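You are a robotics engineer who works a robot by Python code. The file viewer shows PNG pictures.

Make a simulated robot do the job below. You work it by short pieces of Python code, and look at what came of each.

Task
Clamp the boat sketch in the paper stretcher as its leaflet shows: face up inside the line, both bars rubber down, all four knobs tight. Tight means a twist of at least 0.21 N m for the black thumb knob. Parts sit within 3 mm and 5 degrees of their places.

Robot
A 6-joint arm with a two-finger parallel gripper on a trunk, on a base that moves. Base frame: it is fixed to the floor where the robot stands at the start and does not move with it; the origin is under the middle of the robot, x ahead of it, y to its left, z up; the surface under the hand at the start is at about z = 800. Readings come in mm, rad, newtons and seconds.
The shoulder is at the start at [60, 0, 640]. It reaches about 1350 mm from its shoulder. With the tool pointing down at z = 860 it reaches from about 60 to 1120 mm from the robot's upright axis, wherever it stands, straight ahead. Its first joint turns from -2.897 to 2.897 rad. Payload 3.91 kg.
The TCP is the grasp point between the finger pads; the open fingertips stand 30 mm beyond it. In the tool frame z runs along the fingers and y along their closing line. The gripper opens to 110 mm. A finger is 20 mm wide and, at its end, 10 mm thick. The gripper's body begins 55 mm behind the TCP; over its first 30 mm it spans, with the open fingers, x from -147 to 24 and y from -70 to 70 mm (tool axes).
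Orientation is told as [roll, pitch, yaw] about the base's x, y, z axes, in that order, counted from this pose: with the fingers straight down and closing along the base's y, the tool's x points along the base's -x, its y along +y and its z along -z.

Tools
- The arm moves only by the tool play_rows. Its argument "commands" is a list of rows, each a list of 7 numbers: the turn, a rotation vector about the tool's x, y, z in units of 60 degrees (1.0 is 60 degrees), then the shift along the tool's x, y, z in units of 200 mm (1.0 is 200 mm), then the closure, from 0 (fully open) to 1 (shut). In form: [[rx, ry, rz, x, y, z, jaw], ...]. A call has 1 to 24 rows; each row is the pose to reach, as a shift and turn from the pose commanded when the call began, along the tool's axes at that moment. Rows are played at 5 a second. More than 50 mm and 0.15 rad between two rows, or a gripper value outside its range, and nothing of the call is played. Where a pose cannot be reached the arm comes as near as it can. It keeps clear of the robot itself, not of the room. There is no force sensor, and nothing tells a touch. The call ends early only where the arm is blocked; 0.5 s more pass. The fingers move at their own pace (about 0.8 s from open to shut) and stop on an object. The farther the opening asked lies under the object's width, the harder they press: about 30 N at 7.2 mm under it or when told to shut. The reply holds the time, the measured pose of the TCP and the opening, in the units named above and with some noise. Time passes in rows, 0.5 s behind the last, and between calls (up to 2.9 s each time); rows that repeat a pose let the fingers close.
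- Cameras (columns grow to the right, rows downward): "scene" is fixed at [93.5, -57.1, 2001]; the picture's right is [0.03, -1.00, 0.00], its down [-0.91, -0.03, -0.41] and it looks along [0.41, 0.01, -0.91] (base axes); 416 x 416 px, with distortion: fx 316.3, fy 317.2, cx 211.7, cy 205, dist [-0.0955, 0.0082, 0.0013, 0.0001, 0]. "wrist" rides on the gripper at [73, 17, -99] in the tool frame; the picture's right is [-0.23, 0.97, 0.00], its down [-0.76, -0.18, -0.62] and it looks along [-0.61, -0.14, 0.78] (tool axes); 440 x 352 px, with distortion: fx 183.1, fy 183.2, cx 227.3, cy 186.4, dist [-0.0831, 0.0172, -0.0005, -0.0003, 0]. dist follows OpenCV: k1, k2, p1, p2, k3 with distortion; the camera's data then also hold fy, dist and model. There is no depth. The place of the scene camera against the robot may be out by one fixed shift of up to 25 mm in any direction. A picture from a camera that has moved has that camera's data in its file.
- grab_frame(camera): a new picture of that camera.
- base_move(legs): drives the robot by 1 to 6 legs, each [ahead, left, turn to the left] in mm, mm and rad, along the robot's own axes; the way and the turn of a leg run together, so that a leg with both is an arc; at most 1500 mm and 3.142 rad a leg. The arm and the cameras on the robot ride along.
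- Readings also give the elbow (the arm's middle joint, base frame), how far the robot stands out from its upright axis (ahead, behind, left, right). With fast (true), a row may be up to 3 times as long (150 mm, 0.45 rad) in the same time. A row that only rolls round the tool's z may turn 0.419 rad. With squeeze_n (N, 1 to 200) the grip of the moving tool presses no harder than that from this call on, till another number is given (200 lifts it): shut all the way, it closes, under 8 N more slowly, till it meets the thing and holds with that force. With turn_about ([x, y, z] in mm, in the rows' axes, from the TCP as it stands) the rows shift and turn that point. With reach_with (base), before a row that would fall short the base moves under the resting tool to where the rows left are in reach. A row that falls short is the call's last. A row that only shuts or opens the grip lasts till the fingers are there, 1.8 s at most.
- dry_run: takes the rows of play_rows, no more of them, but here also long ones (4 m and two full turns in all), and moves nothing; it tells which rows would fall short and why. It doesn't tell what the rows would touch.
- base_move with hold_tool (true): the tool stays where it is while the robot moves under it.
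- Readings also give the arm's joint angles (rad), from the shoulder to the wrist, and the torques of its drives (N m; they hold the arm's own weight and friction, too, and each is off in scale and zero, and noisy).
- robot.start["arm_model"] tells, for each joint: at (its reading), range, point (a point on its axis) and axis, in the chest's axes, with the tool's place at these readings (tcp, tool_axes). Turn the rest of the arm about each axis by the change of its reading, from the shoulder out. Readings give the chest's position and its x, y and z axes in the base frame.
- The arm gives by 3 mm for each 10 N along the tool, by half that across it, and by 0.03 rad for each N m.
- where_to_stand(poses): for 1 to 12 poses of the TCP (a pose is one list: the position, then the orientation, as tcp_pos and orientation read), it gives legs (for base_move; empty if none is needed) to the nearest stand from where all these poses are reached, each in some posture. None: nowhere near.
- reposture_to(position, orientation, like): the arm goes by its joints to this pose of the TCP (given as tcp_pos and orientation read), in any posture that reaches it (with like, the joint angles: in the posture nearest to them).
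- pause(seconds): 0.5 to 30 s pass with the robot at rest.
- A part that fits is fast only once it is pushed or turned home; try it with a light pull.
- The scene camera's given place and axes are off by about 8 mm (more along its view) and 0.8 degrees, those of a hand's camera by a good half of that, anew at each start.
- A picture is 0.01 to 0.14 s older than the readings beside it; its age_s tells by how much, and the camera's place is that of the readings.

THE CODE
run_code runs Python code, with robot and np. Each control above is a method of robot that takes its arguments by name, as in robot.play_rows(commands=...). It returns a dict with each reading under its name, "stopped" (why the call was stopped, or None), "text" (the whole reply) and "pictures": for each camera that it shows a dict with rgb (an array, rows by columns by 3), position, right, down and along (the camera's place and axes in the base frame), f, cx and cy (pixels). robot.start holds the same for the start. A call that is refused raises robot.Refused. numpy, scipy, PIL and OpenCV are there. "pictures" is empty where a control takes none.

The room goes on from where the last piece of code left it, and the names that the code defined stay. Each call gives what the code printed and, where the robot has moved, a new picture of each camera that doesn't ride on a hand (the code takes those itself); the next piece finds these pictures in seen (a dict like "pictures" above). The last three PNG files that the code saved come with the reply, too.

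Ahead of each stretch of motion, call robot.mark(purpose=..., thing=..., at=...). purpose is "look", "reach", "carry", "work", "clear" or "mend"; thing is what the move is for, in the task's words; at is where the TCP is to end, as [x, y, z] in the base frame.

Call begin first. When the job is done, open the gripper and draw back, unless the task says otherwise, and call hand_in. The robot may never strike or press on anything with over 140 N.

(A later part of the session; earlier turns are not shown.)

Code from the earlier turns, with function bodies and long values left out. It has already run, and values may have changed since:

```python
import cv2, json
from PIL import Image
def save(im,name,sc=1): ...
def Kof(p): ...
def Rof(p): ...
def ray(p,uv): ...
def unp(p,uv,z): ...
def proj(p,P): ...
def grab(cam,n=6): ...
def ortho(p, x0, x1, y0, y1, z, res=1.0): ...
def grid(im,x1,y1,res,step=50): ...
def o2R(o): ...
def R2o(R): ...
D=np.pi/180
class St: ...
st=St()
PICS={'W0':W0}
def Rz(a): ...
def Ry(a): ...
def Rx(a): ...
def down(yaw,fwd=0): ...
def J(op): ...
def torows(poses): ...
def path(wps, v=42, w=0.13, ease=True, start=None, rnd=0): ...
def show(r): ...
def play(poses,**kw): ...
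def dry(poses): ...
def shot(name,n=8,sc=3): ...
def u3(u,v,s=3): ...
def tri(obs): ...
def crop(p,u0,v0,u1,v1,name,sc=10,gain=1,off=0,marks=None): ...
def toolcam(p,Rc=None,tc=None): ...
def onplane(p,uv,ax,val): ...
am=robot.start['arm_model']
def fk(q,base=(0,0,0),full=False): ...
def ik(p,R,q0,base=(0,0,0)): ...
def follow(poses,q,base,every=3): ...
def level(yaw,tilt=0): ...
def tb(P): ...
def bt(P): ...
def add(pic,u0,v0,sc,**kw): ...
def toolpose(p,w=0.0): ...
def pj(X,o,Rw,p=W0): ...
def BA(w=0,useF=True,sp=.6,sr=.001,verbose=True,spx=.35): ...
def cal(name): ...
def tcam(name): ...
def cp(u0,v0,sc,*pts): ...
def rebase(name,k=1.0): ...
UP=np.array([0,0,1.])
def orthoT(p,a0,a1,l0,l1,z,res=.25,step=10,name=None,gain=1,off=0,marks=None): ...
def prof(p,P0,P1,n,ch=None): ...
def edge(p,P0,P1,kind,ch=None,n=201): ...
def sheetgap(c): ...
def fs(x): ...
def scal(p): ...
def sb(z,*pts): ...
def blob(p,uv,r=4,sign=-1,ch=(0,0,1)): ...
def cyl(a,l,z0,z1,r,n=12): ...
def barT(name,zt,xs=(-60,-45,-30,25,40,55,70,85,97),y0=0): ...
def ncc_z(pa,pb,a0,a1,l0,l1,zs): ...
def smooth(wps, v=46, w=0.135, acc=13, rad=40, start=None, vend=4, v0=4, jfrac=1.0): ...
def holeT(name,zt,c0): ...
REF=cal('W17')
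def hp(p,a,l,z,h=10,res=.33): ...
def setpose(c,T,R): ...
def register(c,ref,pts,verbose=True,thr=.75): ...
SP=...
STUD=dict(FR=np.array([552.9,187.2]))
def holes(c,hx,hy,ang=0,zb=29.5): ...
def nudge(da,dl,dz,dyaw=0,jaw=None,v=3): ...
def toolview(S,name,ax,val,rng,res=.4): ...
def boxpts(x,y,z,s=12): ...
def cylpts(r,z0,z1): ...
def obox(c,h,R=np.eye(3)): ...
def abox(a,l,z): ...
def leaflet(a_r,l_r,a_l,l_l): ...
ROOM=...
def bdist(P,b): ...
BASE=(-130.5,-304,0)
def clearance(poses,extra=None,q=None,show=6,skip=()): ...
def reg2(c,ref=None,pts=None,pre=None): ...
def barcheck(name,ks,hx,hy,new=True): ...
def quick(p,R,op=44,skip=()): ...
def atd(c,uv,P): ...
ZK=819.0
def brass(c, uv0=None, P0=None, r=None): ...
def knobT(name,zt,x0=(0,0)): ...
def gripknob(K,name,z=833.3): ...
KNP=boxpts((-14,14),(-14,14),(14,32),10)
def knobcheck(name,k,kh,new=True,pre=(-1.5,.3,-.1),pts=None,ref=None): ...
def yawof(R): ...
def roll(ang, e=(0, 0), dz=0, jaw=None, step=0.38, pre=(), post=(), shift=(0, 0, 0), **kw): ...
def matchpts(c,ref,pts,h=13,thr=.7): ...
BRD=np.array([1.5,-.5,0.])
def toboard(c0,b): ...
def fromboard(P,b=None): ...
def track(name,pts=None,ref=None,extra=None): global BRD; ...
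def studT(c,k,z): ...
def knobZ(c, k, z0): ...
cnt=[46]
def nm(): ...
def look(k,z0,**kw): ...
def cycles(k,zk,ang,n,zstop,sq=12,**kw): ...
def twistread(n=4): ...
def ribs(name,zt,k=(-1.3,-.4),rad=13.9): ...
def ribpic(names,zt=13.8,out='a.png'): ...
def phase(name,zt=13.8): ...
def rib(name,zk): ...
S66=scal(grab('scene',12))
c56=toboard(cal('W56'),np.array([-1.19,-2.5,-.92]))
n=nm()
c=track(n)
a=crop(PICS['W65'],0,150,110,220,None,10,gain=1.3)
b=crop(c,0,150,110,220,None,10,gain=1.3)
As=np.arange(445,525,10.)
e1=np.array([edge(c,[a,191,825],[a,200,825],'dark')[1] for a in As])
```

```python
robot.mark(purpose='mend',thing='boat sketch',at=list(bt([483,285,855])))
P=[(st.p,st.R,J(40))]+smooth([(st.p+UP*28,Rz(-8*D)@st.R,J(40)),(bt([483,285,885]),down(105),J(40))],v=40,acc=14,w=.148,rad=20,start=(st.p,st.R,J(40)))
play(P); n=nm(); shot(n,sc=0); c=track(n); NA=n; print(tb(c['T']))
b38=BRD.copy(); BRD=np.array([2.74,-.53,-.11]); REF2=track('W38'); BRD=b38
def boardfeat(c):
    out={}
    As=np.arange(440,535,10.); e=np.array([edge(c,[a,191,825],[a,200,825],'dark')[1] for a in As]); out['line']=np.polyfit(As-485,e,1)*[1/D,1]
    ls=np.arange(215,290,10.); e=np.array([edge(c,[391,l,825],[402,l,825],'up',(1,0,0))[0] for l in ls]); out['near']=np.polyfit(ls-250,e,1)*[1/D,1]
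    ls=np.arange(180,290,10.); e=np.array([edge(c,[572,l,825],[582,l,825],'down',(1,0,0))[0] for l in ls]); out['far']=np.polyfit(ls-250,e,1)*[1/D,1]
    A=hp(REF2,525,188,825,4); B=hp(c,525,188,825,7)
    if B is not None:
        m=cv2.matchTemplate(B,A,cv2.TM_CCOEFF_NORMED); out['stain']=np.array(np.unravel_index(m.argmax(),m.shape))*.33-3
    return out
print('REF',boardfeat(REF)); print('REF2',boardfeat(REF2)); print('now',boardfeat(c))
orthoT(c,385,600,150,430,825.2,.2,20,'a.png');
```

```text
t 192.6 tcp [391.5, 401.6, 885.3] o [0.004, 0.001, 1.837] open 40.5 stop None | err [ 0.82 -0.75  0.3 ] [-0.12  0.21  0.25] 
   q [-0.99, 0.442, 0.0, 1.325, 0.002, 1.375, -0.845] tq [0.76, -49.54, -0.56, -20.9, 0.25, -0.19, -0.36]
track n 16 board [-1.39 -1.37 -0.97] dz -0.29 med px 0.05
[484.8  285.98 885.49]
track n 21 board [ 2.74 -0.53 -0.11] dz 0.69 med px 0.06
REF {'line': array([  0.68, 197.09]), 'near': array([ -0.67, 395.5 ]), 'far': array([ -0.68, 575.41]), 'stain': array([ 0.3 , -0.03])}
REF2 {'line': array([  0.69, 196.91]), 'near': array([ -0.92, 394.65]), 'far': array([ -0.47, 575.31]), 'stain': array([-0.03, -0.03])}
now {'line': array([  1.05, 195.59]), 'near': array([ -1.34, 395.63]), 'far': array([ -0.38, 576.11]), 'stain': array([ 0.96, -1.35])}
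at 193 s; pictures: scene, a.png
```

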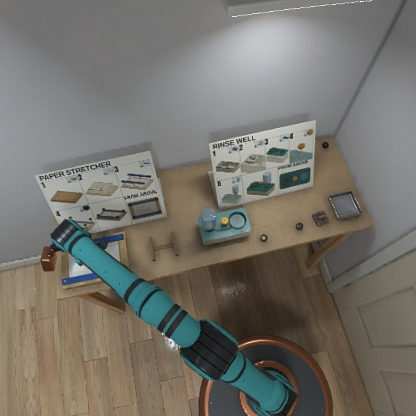

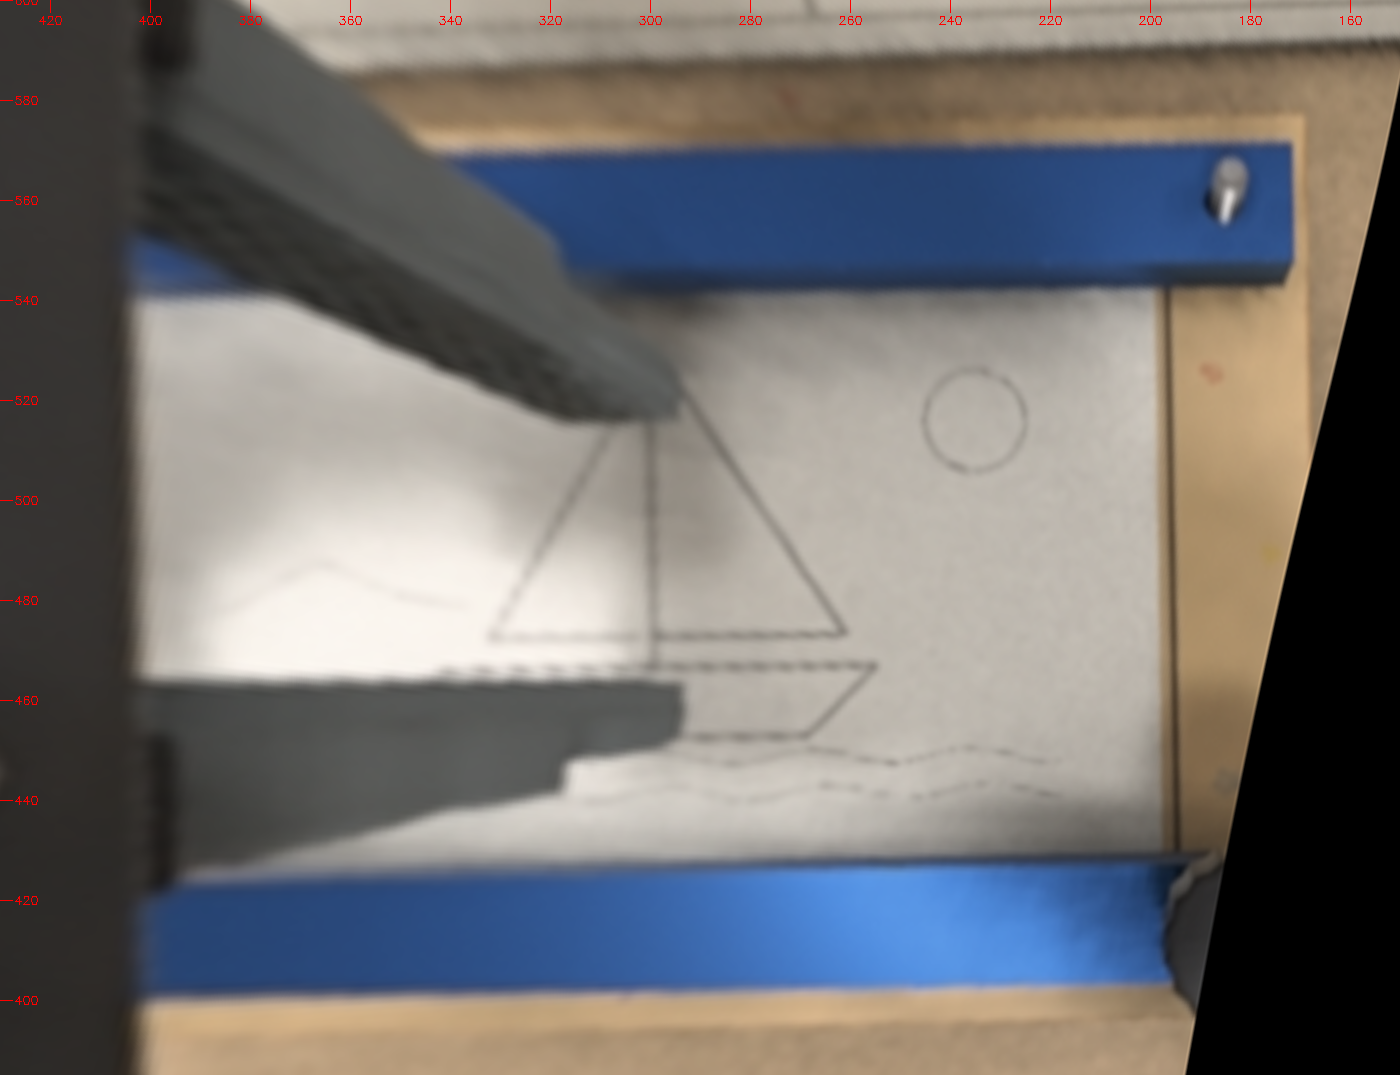

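```python
p1=st.p.copy(); p1[2]=851.8
P=path([(p1+UP*9,st.R,J(40),16),(p1,st.R,J(40),4),(p1+bt([.4,-2.8,0]),Rz(.5*D)@st.R,J(40),1.0)],ease=False)
play(P); n=nm(); shot(n,sc=0); c=track(n); print(tb(c['T']),boardfeat(c))
orthoT(c,385,600,150,430,825.2,.2,20,'a.png');
```

```text
t 194.3 tcp [391.3, 401.9, 856.1] o [0.003, -0.006, 1.847] open 40.4 stop None | err [-0.5   2.15  4.3 ] [0.28 0.26 0.33] 
   q [-0.99, 0.445, 0.0, 1.375, 0.005, 1.314, -0.855] tq [4.86, -41.87, -1.89, -15.26, -0.7, 0.45, -0.25]
track n 17 board [-0.47 -1.43 -0.8 ] dz -0.08 med px 0.04
[483.49 285.41 855.48] {'line': array([  1.07, 195.79]), 'near': array([  0.11, 395.24]), 'far': array([  2.87, 578.47]), 'stain': array([ 0.96, -1.02])}
at 194 s; pictures: scene, a.png
```

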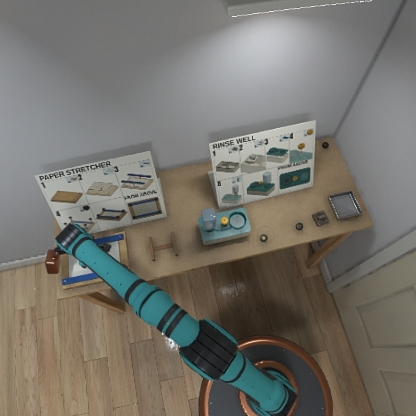

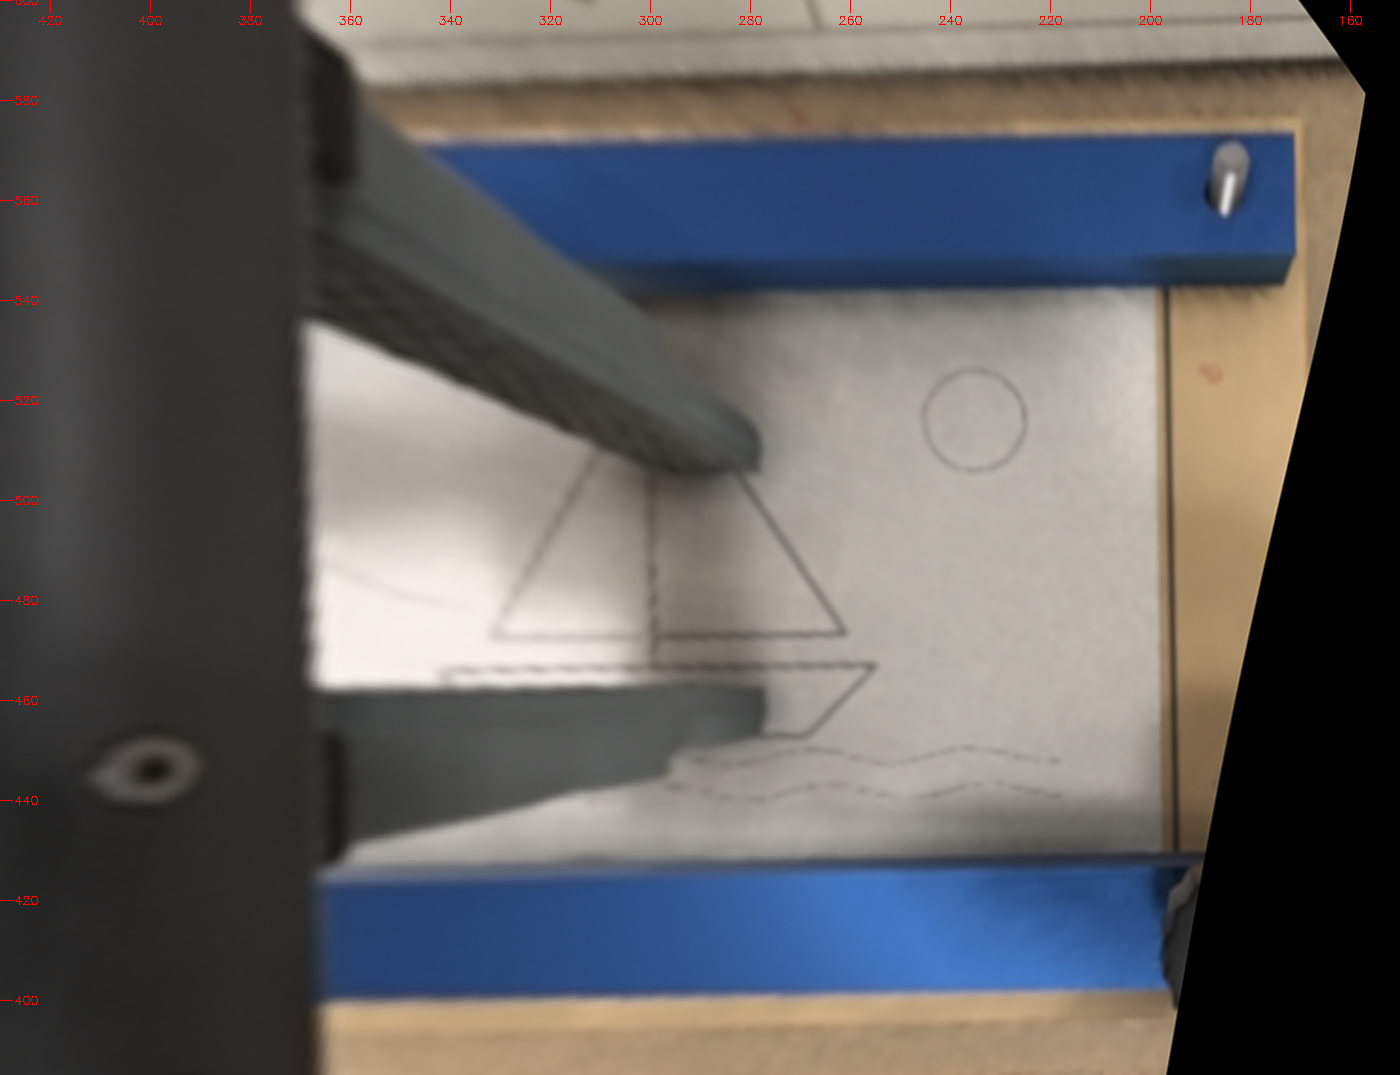

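```python
play(path([(st.p+bt([.2,-1.4,0]),st.R,J(40),.8)],ease=False)); n=nm(); shot(n,sc=0); c=track(n); print(tb(c['T']),boardfeat(c))
orthoT(c,385,600,150,430,825.2,.2,20,'a.png');
```

```text
t 194.7 tcp [391.4, 401.6, 856.0] o [0.001, -0.008, 1.848] open 40.4 stop None | err [-0.96  3.14  4.2 ] [0.43 0.18 0.38] 
   q [-0.988, 0.445, 0.0, 1.375, 0.005, 1.312, -0.859] tq [6.32, -39.83, -0.69, -14.63, -1.11, 0.63, -0.29]
track n 17 board [-0.31 -1.51 -0.99] dz 0.02 med px 0.08
[483.44 285.13 855.43] {'line': array([  1.09, 195.92]), 'near': array([ -1.62, 395.59]), 'far': array([  3.07, 578.69]), 'stain': array([ 0.96, -0.69])}
at 195 s; pictures: scene, a.png
```

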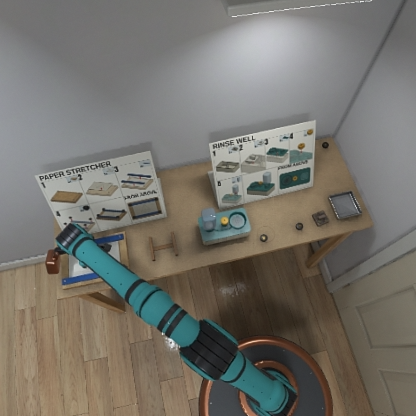

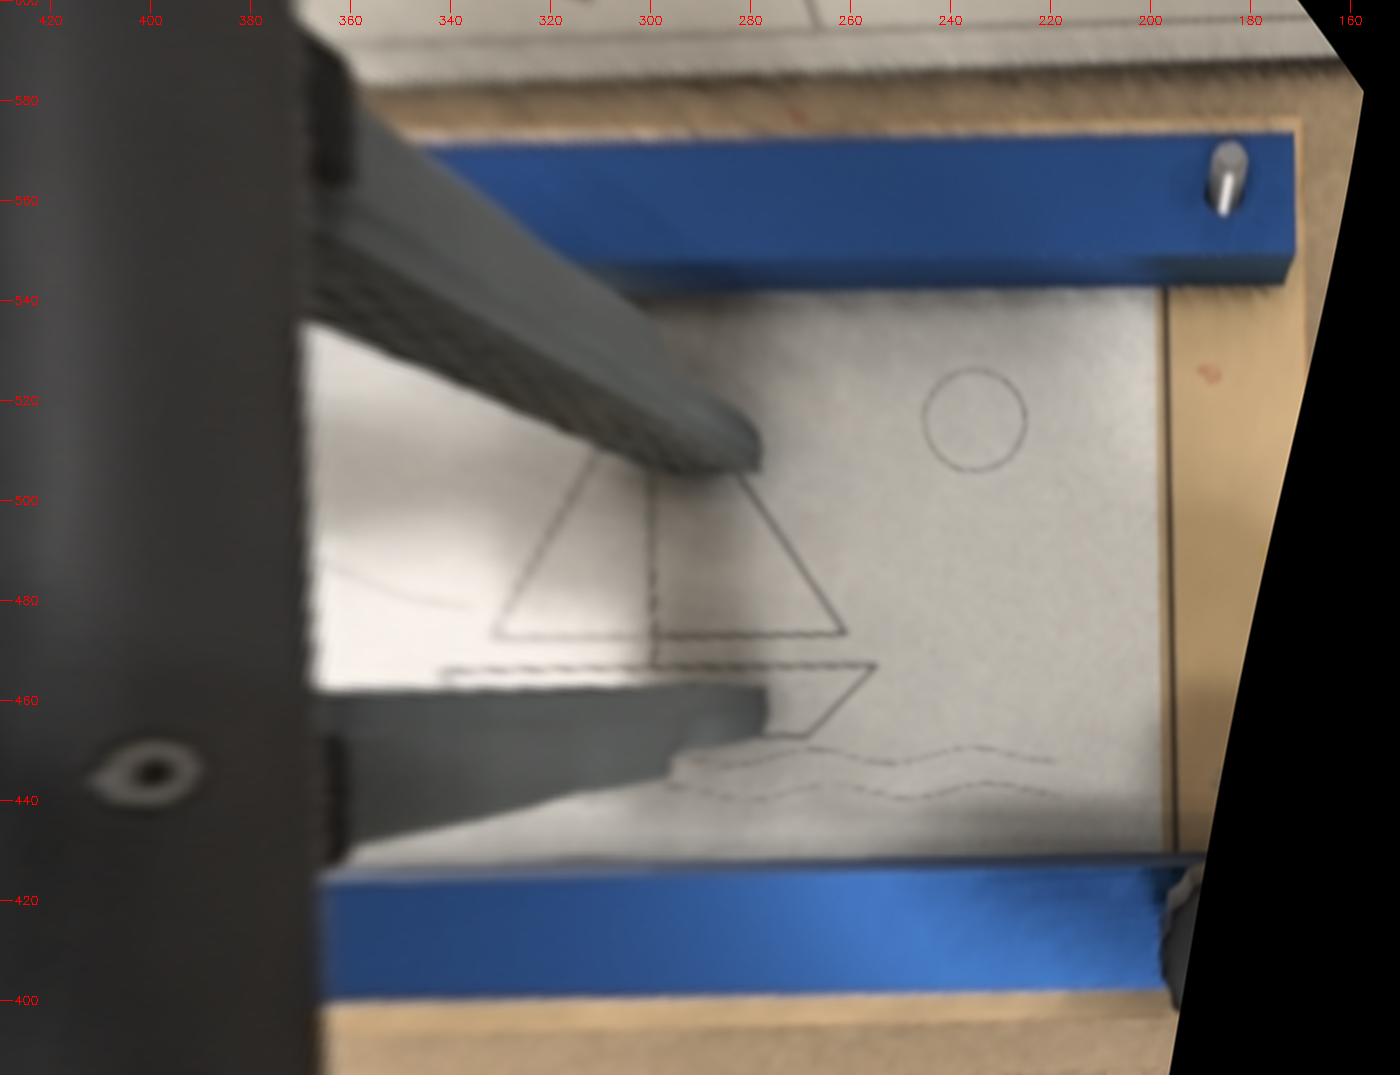

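```python
play(path([(st.p+bt([.1,-1.6,0]),st.R,J(40),.8)],ease=False)); n=nm(); shot(n,sc=0); c=track(n); print(tb(c['T']),boardfeat(c))
orthoT(c,385,600,150,430,825.2,.2,20,'a.png');
```

```text
t 195.6 tcp [390.2, 398.4, 856.1] o [0.001, -0.008, 1.848] open 40.5 stop None | err [-2.68  1.46  4.3 ] [0.43 0.18 0.38] 
   q [-0.986, 0.442, 0.0, 1.379, 0.005, 1.311, -0.86] tq [6.52, -40.98, -0.94, -12.82, -1.07, 0.91, -0.32]
track n 17 board [-0.47 -3.26 -1.05] dz -0.99 med px 0.05
[483.52 284.27 855.46] {'line': array([  1.1, 196.8]), 'near': array([ -1.34, 395.58]), 'far': array([  2.87, 579.06]), 'stain': array([ 0.63, -0.03])}
at 196 s; pictures: scene, a.png
```

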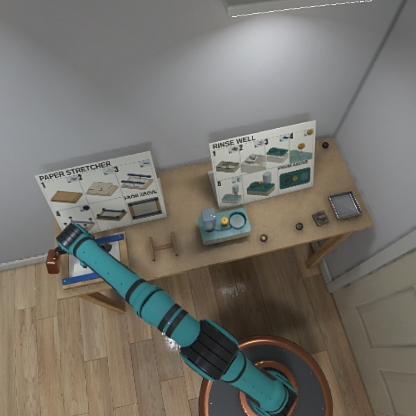

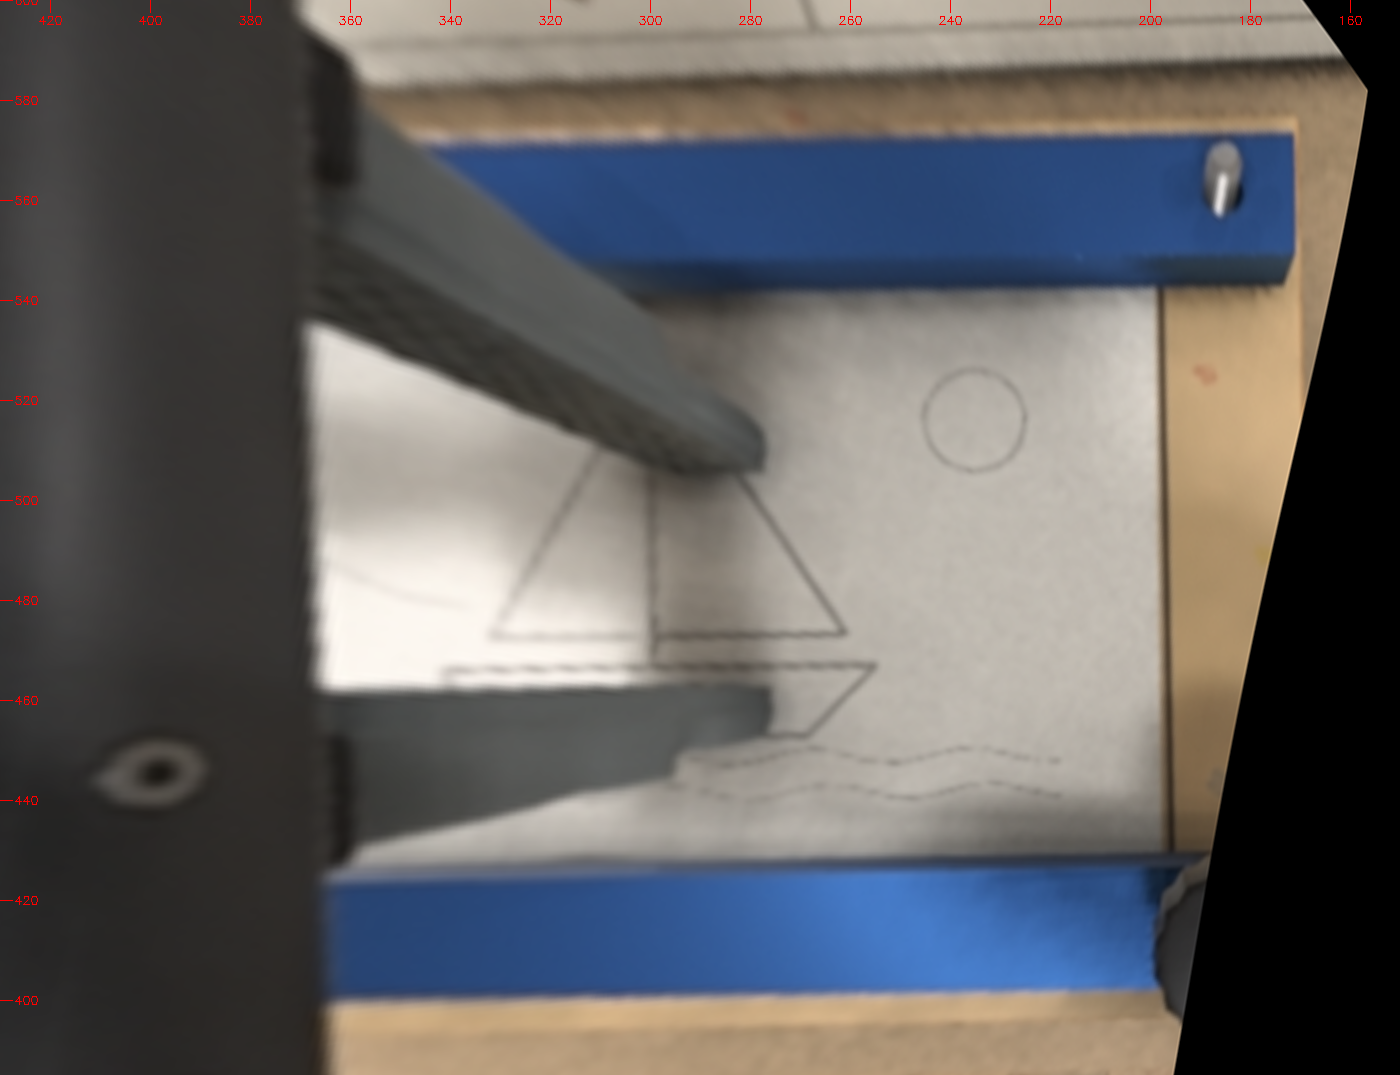

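```python
STUD0={k:v.copy() for k,v in STUD.items()}
STUD=dict(FR=np.array([553.5,187.25]),FL=np.array([549.4,413.2]),NR=np.array([419.7,184.5]),NL=np.array([415.7,410.6]))
robot.mark(purpose='clear',thing='boat sketch',at=list(bt([480,275,920])))
P=path([(st.p+bt([-.2,2.0,1.5]),st.R,J(40),2.5),(st.p+bt([-.3,3.0,8]),st.R,J(40),6)],ease=False)
P+=smooth([(bt([478,280,922]),down(108),J(44))],start=P[-1],v=32,v0=10,vend=14)
play(P); n=nm(); shot(n,sc=0); c=track(n); print(tb(c['T']),boardfeat(c)); REF3=c
orthoT(c,385,600,150,450,825.2,.2,20,'a.png')
m=np.vstack([proj(c,cyl(*STUD[k],837.3,845,2.7)) for k in('FR','FL','NL')])
Image.fromarray(np.hstack([crop(c,u-15,v-15,u+15,v+15,None,14,marks=m) for u,v in [proj(c,bt([*STUD[k],841]))[0].round().astype(int) for k in('FR','FL','NL')]])).save('b.png')
robot.mark(purpose='reach',thing='second knob',at=list(bt([427.5,-368,833])))
P=smooth([(bt([392,20,925]),down(112),J(46)),(bt([385,-290,915]),down(120),J(46)),(bt([420,-362,885]),down(120),J(46)),(bt([427.3,-368.5,860]),down(120),J(46))],v=48,acc=14,rad=30,v0=14)
print(len(P)); q=clearance(P); clearance(path([(bt([427.5,-368,833]),down(120),J(46))],start=P[-1]),q=q);
```

```text
t 197.4 tcp [387.0, 398.2, 921.0] o [0.003, 0.0, 1.886] open 43.3 stop None | err [-0.17  1.99 -1.  ] [-0.05  0.16  0.06] 
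   q [-0.991, 0.422, 0.0, 1.29, 0.002, 1.428, -0.894] tq [0.14, -48.22, -0.92, -21.25, 0.16, -0.1, -0.24]
track n 20 board [ 0.24 -1.85 -1.1 ] dz 0.05 med px 0.08
[478.04 283.26 921.55] {'line': array([  1.17, 197.  ]), 'near': array([ -1.32, 395.28]), 'far': array([ -0.68, 575.83]), 'stain': array([0.96, 0.3 ])}
17
clear [(('fing', 'well'), 16, 13), (('body', 'bottle'), 30, 9), (('body', 'well'), 45, 16), (('brown', 'well'), 52, 16), (('fing', 'bottle'), 53, 9), (('fing', 'yel'), 63, 11)] unreach [] q7 -1.99..-0.92 q end [-0.1   0.03  0.    1.94  0.    1.18 -1.99]
clear [(('body', 'well'), 18, 0), (('fing', 'well'), 27, 0), (('brown', 'well'), 33, 0), (('brown', 'yel'), 64, 0), (('neck', 'well'), 65, 0), (('brown', 'bottle'), 71, 0)] unreach [] q7 -1.99..-1.99 q end [-0.1   0.04  0.    1.97  0.    1.13 -1.99]
at 197 s; pictures: scene, a.png, b.png
```

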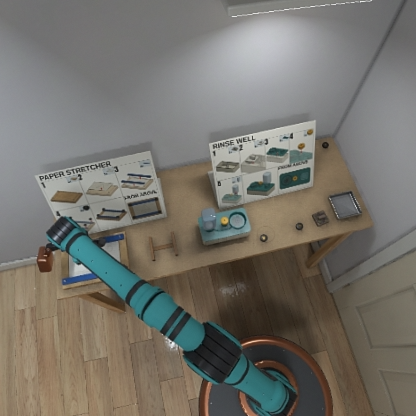

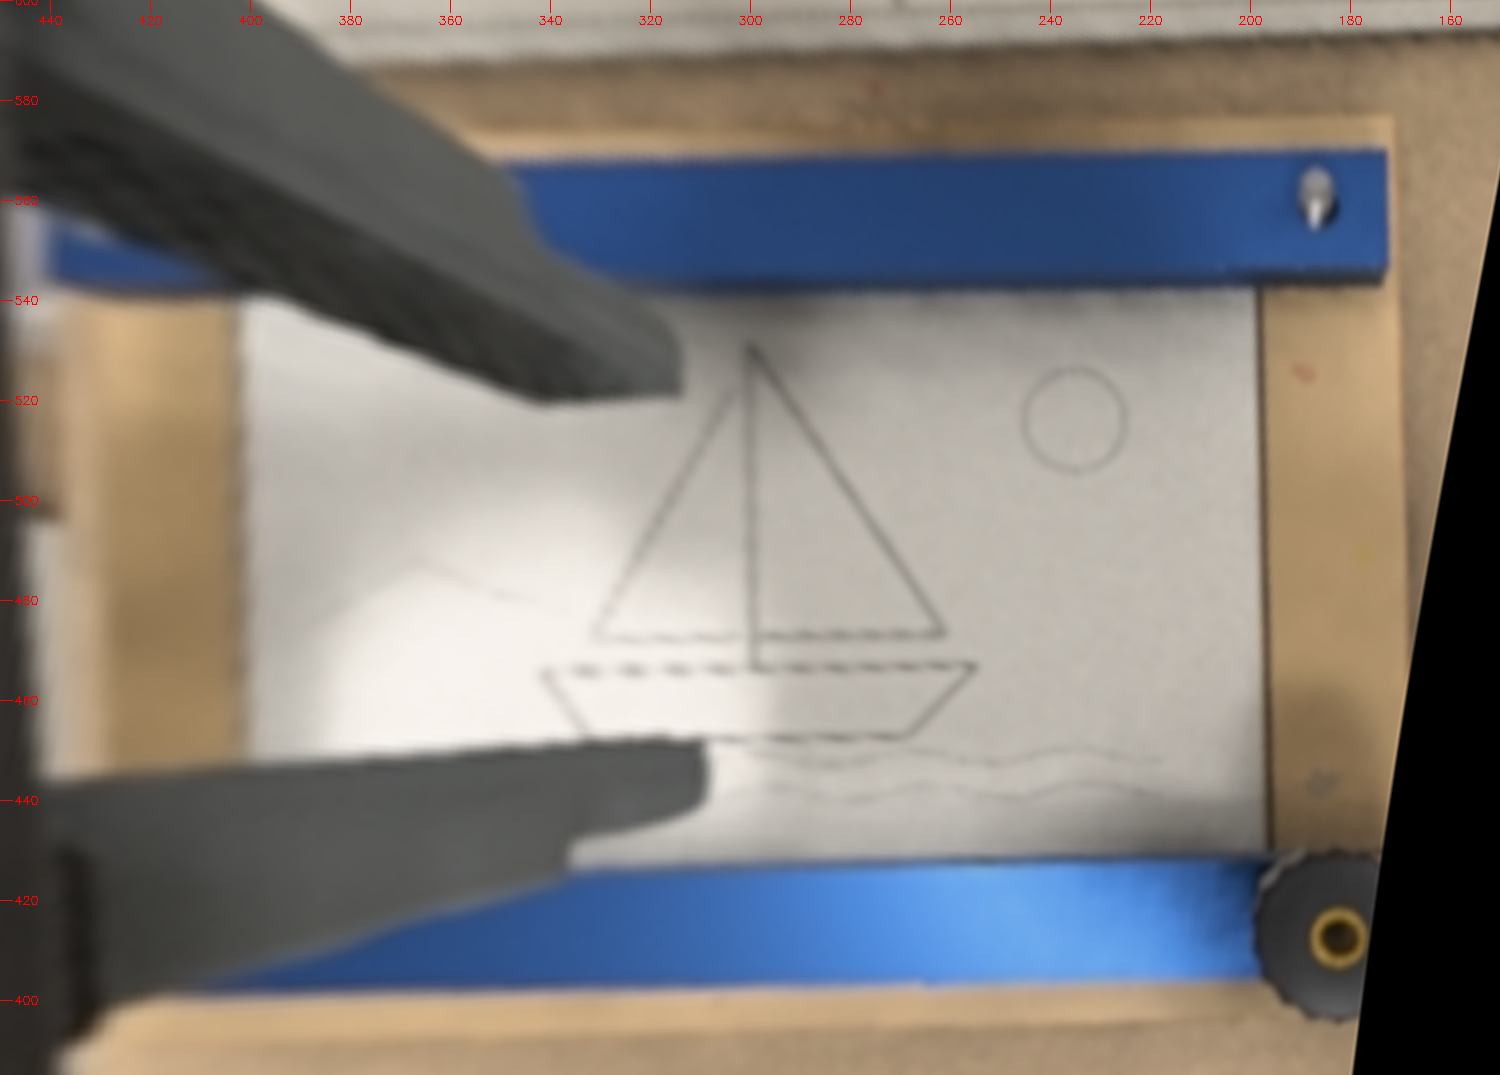

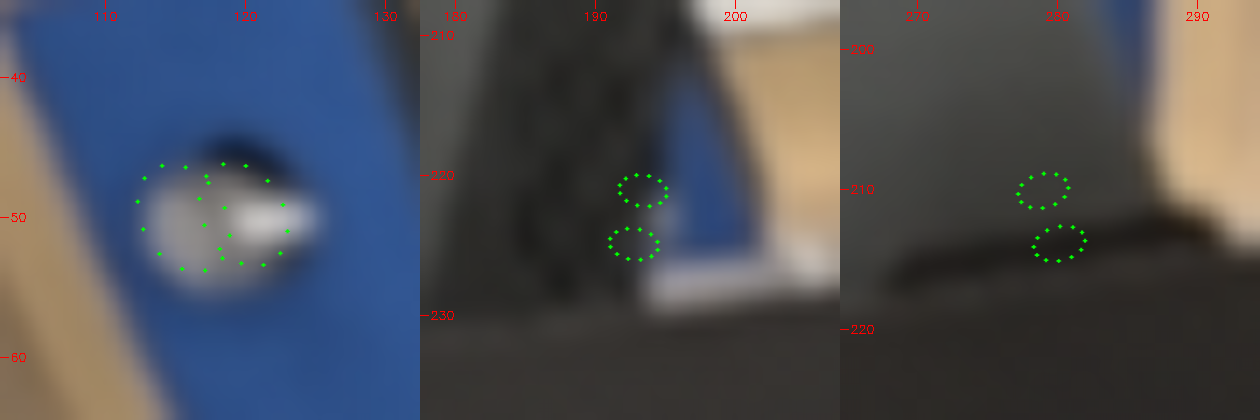

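```python
print(len(P), tb(st['p']) if isinstance(st,dict) else st)
import inspect
```

```text
17 <St object at 0x7f677cee12b0>
at 197 s; pictures: none, as the robot has not moved
```

```python
print(tb(st.p), yawof(st.R), st.jaw)
for p_,R_,j_ in P: print(np.round(tb(p_),1), round(float(yawof(R_)),1), round(j_,2))
robot.mark(purpose='reach',thing='second knob',at=[float(x) for x in bt([427.5,-368,833.3])])
play(P)
n=nm(); shot(n,sc=2); K,s_=brass(cal(n),P0=bt([427.5,-368,ZK])); print(n,tb(K),s_)
```

```text
[478. 280. 922.] 108.0 0.6
[471.4 260.1 922.2] 108.3 0.6
[460.5 227.  922.6] 108.8 0.6
[445.4 181.6 923.1] 109.5 0.59
[430.4 136.1 923.7] 110.2 0.59
[415.4  90.7 924.2] 110.9 0.59
[400.4  45.3 924.7] 111.6 0.58
[391.8  -1.2 924.3] 112.5 0.58
[390.4 -49.  922.8] 113.8 0.58
[389.4 -96.8 921.2] 115.0 0.58
[ 388.3 -144.6  919.7] 116.2 0.58
[ 387.2 -192.5  918.1] 117.5 0.58
[ 386.1 -240.3  916.6] 118.7 0.58
[ 388.1 -287.   912.8] 120.0 0.58
[ 403.8 -328.7  898.9] 120.0 0.58
[ 418.1 -357.1  884.3] 120.0 0.58
[ 425.1 -366.5  867.6] 120.0 0.58
[ 427.3 -368.5  860. ] 120.0 0.58
t 202.0 tcp [509.4, -240.8, 857.5] o [0.004, -0.005, 2.098] open 46.5 stop None | err [ 0.01  1.89 -2.5 ] [0.13 0.34 0.21] 
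   q [-0.105, 0.019, 0.0, 1.943, 0.002, 1.18, -1.991] tq [-0.49, -24.22, -1.12, -19.57, 0.16, -0.04, -0.18]
W73 [ 428.4 -367.   819. ] 0.9466313
at 202 s; pictures: scene, W73.png
```

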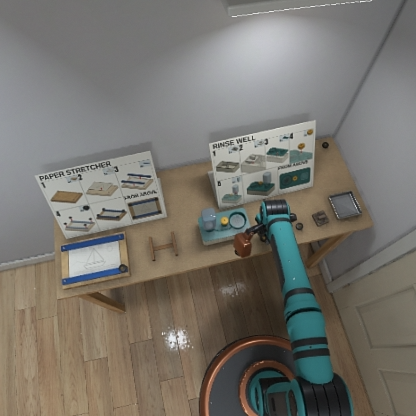

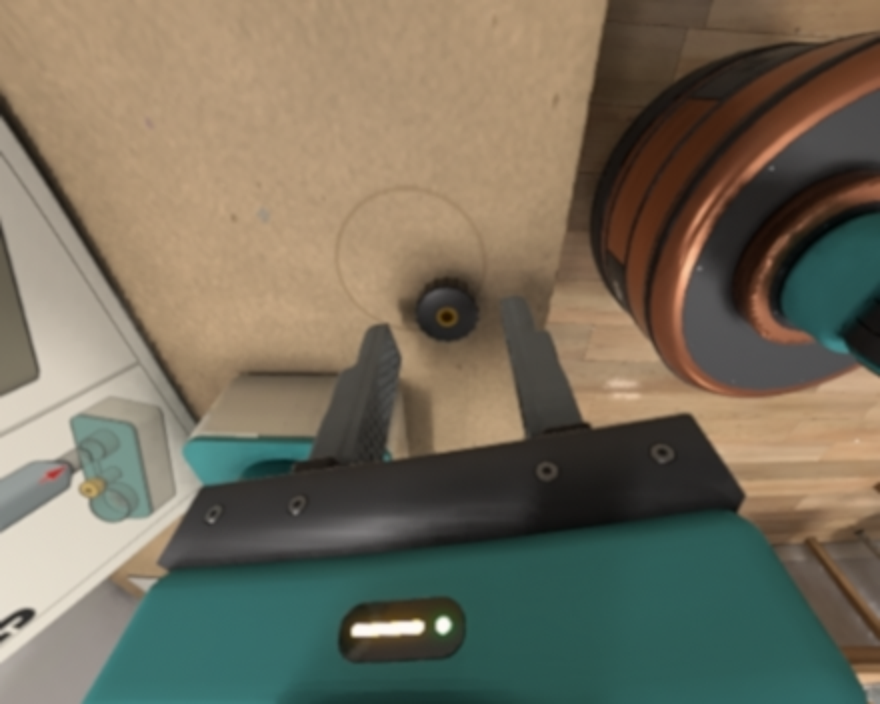

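```python
AX=np.array([-.75,-.45,0])
c=cal('W73'); print(tb(c['T']), c['RT'].T@(K-c['T']))
robot.mark(purpose='reach',thing='second knob',at=[float(K[0]),float(K[1]),833.3])
kh=gripknob(K-c['RT']@AX,'W73')
```

```text
[ 427.85 -367.38  858.22] [-0.09 -0.82 39.22]
t 203.7 tcp [510.6, -243.1, 832.7] o [-0.002, 0.001, 2.099] open 28.0 stop None | err [ 0.75 -0.3  -1.49] [ 0.01 -0.13  0.26] 
   q [-0.105, 0.033, 0.0, 1.976, 0.0, 1.129, -1.991] tq [0.82, -24.48, -0.88, -19.66, 0.21, -0.06, -0.32]
tool [ 427.38 -368.28  833.51] [ -0.05  -0.01 120.2 ] knob in hand (array([-0.8 , -0.4 , 14.51]), np.float32(0.9176421))
at 204 s; pictures: scene, a.png
```

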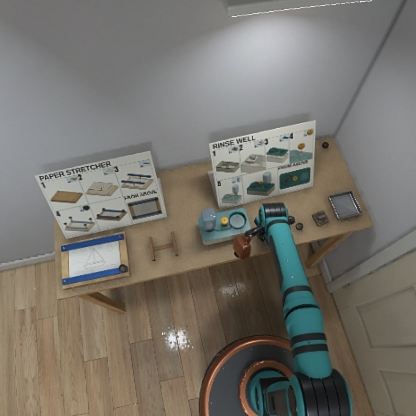

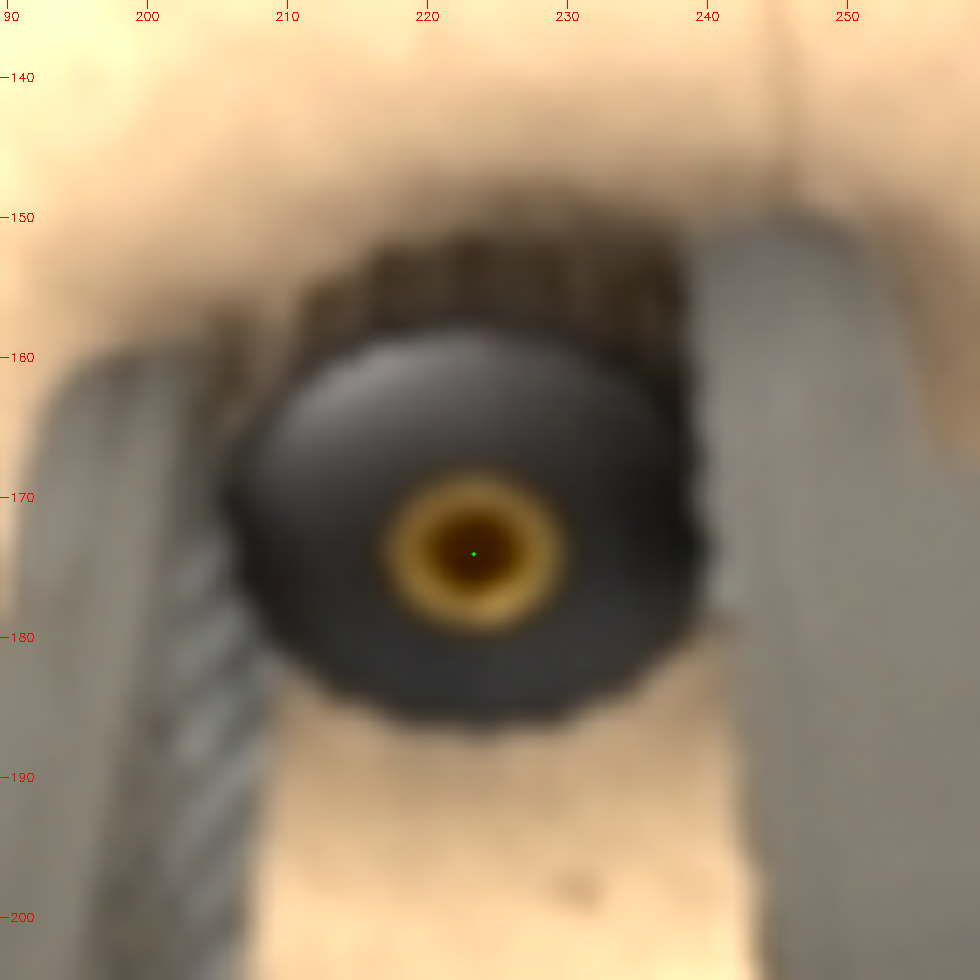

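```python
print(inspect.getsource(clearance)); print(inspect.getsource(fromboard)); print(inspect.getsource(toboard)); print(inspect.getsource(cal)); print(ROOM); print(KNP)
h=fromboard([*STUD['NL'],898]); print(tb(h))
P=smooth([(bt([426,-366,880]),down(120),1.0),(bt([388,-290,918]),down(124),1.0),(bt([385,-100,925]),down(150),1.0),(h+bt([-4,-30,18]),down(231),1.0),(h,down(234),1.0)],rad=30)
print(len(P)); clearance(P)
```

```text
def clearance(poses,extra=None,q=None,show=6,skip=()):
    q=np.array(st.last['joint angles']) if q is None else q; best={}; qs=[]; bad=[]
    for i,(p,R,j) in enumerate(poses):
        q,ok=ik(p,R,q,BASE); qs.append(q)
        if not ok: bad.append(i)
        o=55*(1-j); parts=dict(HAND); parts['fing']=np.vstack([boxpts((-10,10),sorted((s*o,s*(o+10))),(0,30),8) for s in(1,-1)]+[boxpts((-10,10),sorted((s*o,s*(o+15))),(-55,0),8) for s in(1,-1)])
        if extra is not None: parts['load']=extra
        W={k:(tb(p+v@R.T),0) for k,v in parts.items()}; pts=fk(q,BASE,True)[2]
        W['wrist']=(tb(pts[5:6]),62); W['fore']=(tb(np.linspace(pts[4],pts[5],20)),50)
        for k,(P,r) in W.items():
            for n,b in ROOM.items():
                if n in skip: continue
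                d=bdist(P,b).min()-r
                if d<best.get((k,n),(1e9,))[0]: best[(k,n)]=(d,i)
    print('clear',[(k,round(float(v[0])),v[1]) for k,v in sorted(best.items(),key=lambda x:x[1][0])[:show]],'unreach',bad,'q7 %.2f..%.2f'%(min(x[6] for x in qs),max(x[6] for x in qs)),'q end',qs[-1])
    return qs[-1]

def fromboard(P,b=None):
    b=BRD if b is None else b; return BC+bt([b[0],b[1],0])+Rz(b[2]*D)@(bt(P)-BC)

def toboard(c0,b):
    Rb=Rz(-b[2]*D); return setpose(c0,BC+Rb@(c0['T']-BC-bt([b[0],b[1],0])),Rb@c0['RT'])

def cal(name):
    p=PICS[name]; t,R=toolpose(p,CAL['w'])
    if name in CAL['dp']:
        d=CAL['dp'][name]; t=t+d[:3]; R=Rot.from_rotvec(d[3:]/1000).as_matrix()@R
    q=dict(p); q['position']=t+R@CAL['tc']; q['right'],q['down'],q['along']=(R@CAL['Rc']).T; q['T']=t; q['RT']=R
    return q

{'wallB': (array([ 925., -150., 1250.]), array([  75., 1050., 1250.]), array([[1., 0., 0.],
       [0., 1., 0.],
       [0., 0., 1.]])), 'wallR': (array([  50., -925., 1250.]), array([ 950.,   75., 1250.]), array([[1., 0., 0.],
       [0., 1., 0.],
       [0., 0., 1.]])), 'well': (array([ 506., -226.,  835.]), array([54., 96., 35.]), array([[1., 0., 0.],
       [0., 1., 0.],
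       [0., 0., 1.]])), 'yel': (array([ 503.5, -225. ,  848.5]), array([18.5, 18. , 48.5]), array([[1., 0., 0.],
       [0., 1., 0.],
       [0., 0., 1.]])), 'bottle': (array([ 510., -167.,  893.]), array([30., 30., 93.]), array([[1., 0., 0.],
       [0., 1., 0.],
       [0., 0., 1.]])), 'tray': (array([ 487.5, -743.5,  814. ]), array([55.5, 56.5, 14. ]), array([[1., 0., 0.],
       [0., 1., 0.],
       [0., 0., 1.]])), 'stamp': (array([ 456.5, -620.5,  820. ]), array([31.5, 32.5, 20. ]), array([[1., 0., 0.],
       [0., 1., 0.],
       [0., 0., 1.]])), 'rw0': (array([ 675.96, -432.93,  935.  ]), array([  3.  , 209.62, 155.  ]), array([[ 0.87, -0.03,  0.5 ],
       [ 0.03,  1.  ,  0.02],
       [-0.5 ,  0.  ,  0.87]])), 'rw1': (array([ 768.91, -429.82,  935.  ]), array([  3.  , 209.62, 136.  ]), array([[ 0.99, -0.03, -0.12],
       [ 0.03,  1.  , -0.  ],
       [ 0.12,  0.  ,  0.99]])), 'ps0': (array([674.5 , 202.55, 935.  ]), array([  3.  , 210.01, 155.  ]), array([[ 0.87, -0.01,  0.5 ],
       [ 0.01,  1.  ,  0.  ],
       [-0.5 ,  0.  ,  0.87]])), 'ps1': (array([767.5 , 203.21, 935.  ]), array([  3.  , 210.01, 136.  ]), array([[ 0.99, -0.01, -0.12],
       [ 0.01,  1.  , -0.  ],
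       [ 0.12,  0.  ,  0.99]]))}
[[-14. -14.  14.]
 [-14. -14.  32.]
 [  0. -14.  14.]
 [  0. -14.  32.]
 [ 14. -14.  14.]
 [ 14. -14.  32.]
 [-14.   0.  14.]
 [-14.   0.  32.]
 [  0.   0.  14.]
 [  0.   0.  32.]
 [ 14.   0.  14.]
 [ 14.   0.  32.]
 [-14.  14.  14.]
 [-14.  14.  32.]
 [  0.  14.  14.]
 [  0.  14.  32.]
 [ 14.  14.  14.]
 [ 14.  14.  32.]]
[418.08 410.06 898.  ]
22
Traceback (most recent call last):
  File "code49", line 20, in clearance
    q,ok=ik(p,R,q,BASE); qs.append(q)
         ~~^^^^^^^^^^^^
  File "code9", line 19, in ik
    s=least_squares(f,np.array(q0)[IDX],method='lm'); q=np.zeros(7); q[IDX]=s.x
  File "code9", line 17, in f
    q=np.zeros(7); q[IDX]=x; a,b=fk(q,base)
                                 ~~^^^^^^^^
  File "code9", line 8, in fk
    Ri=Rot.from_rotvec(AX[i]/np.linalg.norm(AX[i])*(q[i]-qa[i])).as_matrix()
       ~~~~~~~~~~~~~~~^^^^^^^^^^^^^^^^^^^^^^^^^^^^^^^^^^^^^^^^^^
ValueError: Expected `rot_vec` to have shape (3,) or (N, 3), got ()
at 204 s; pictures: none, as the robot has not moved
```

```python
AX=np.array(am['axis']); TAX=np.array([-.75,-.45,0])
print(fk(np.array(st.last['joint angles']),BASE)[0], st.last['tcp_pos'])
clearance(P,extra=KNP)
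for p_,R_,j_ in P: print(np.round(tb(p_),1), round(float(yawof(R_)),1))
print(tb(SP).round(0).tolist())
```

```text
[ 506.17 -242.1   837.53] [510.6, -243.1, 832.7]
clear [(('load', 'well'), 27, 2), (('body', 'well'), 30, 0), (('fing', 'well'), 31, 2), (('body', 'bottle'), 32, 6), (('brown', 'well'), 40, 0), (('cam', 'bottle'), 45, 8)] unreach [] q7 -2.94..-1.94 q end [-1.14  0.53  0.    1.17  0.    1.44 -2.94]
[ 427.3 -368.1  844.4] 120.0
[ 426.2 -366.1  866.7] 120.0
[ 416.5 -346.9  888.9] 121.0
[ 398.6 -310.9  907.4] 122.9
[ 388.2 -270.6  918.2] 126.6
[ 387.  -226.1  920.4] 132.7
[ 386.3 -181.4  922. ] 138.9
[ 385.6 -136.6  923.7] 145.0
[385.8 -91.9 924.6] 151.4
[388.2 -47.3 924. ] 158.9
[390.9  -2.7 923.2] 166.4
[393.6  42.  922.3] 174.0
[396.3  86.6 921.5] -178.5
[399.  131.2 920.7] -171.0
[401.7 175.8 919.8] -163.5
[404.4 220.5 919. ] -155.9
[407.1 265.1 918.2] -148.4
[409.8 309.7 917.3] -140.9
[412.5 354.3 916.3] -133.3
[415.  385.9 911.5] -128.4
[417.2 403.5 901.9] -126.7
[418.1 410.1 898. ] -126.0
[[591.0, 149.0, 825.0], [525.0, 127.0, 825.0], [518.0, 123.0, 825.0], [507.0, 140.0, 825.0], [524.0, 201.0, 825.0], [539.0, 206.0, 825.0], [543.0, 195.0, 825.0], [532.0, 165.0, 825.0], [569.0, 88.0, 825.0], [550.0, 93.0, 825.0], [557.0, 81.0, 825.0], [562.0, 100.0, 825.0], [551.0, 86.0, 825.0], [568.0, 95.0, 825.0], [565.0, 82.0, 825.0], [555.0, 99.0, 825.0], [488.0, 94.0, 825.0], [493.0, 109.0, 825.0], [566.0, 225.0, 825.0], [526.0, 248.0, 825.0], [550.0, 198.0, 825.0], [448.0, 83.0, 825.0], [594.0, 43.0, 825.0], [556.0, 44.0, 825.0], [468.0, 190.0, 825.0], [501.0, 153.0, 825.0], [519.0, 216.0, 825.0]]
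at 204 s; pictures: none, as the robot has not moved
```

```python
robot.mark(purpose='carry',thing='second knob',at=[float(x) for x in fromboard([*STUD['NL'],873])])
play(P)
n=nm(); shot(n,sc=2); print(n)
c=cal(n); cb=toboard(c,BRD)
kt=knobT(n,kh[2],kh[:2]); print('in hand',kt)
uv=proj(cb,bt(np.array([[*STUD['NL'],845],[*STUD['NL'],837.3]]))); print(uv)
crop(c,185,115,265,195,'a.png',12,gain=1.5,marks=uv)
```

```text
t 208.9 tcp [293.2, 507.6, 900.0] o [-0.003, -0.004, -2.199] open 28.0 stop None | err [-1.86  1.75  2.  ] [-0.08  0.27  0.01] 
   q [-1.147, 0.524, 0.0, 1.169, 0.003, 1.445, -2.937] tq [0.69, -52.8, -1.47, -21.07, 0.19, 0.01, -0.11]
W74
in hand (array([-1.  , -0.4 , 14.51]), np.float32(0.96768636))
[[227.61 150.39]
 [227.6  146.79]]
at 209 s; pictures: scene, W74.png, a.png
```

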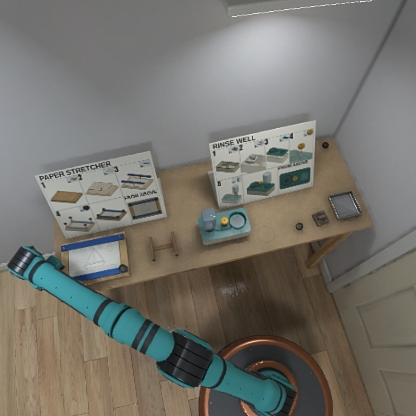

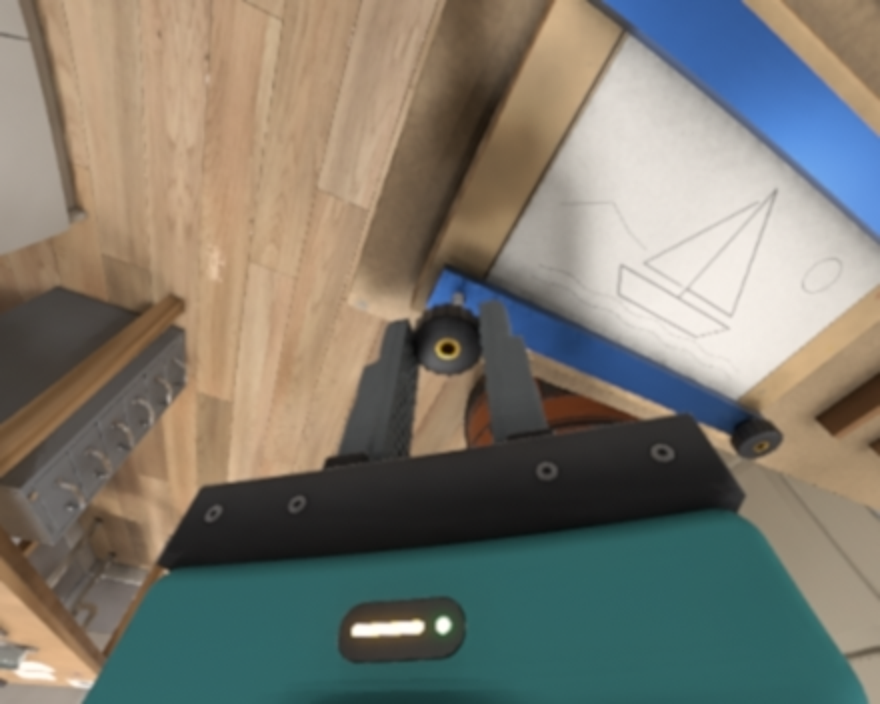

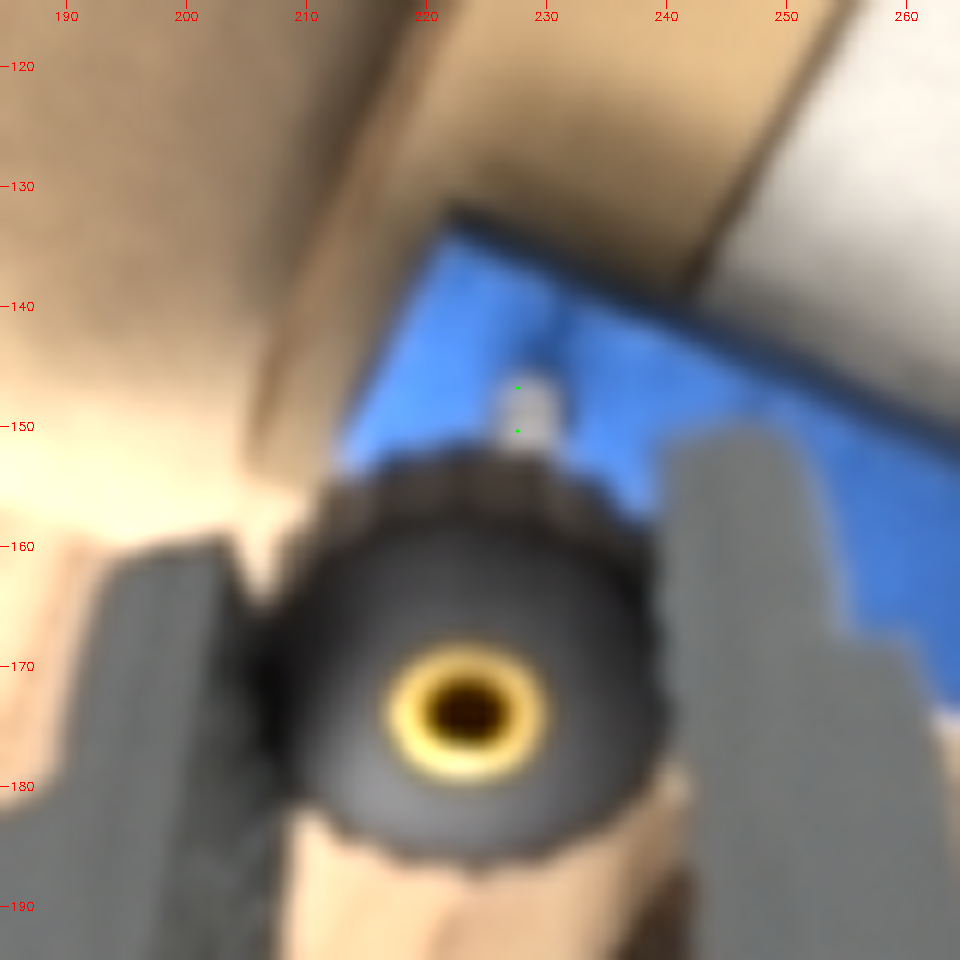

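```python
b_old=BRD.copy(); c=track('W74'); print(tb(c['T']), R2o(c['RT'])/D)
crop(c,215,135,243,160,'a.png',36,gain=1.5,marks=proj(c,bt(np.array([[STUD['NL'][0]+2.75*np.cos(t),STUD['NL'][1]+2.75*np.sin(t),z] for t in np.arange(0,6.28,.4) for z in(837.3,845)]))))
print(studT(c,'NL',845), studT(c,'NL',837.3))
```

```text
track n 23 board [-0.5  -3.93 -0.83] dz -0.22 med px 0.06
[416.17 416.3  899.26] [  -0.23   -0.17 -125.11]
[-3.84  4.3  54.25] [-3.81  4.33 61.95]
at 209 s; pictures: a.png
```

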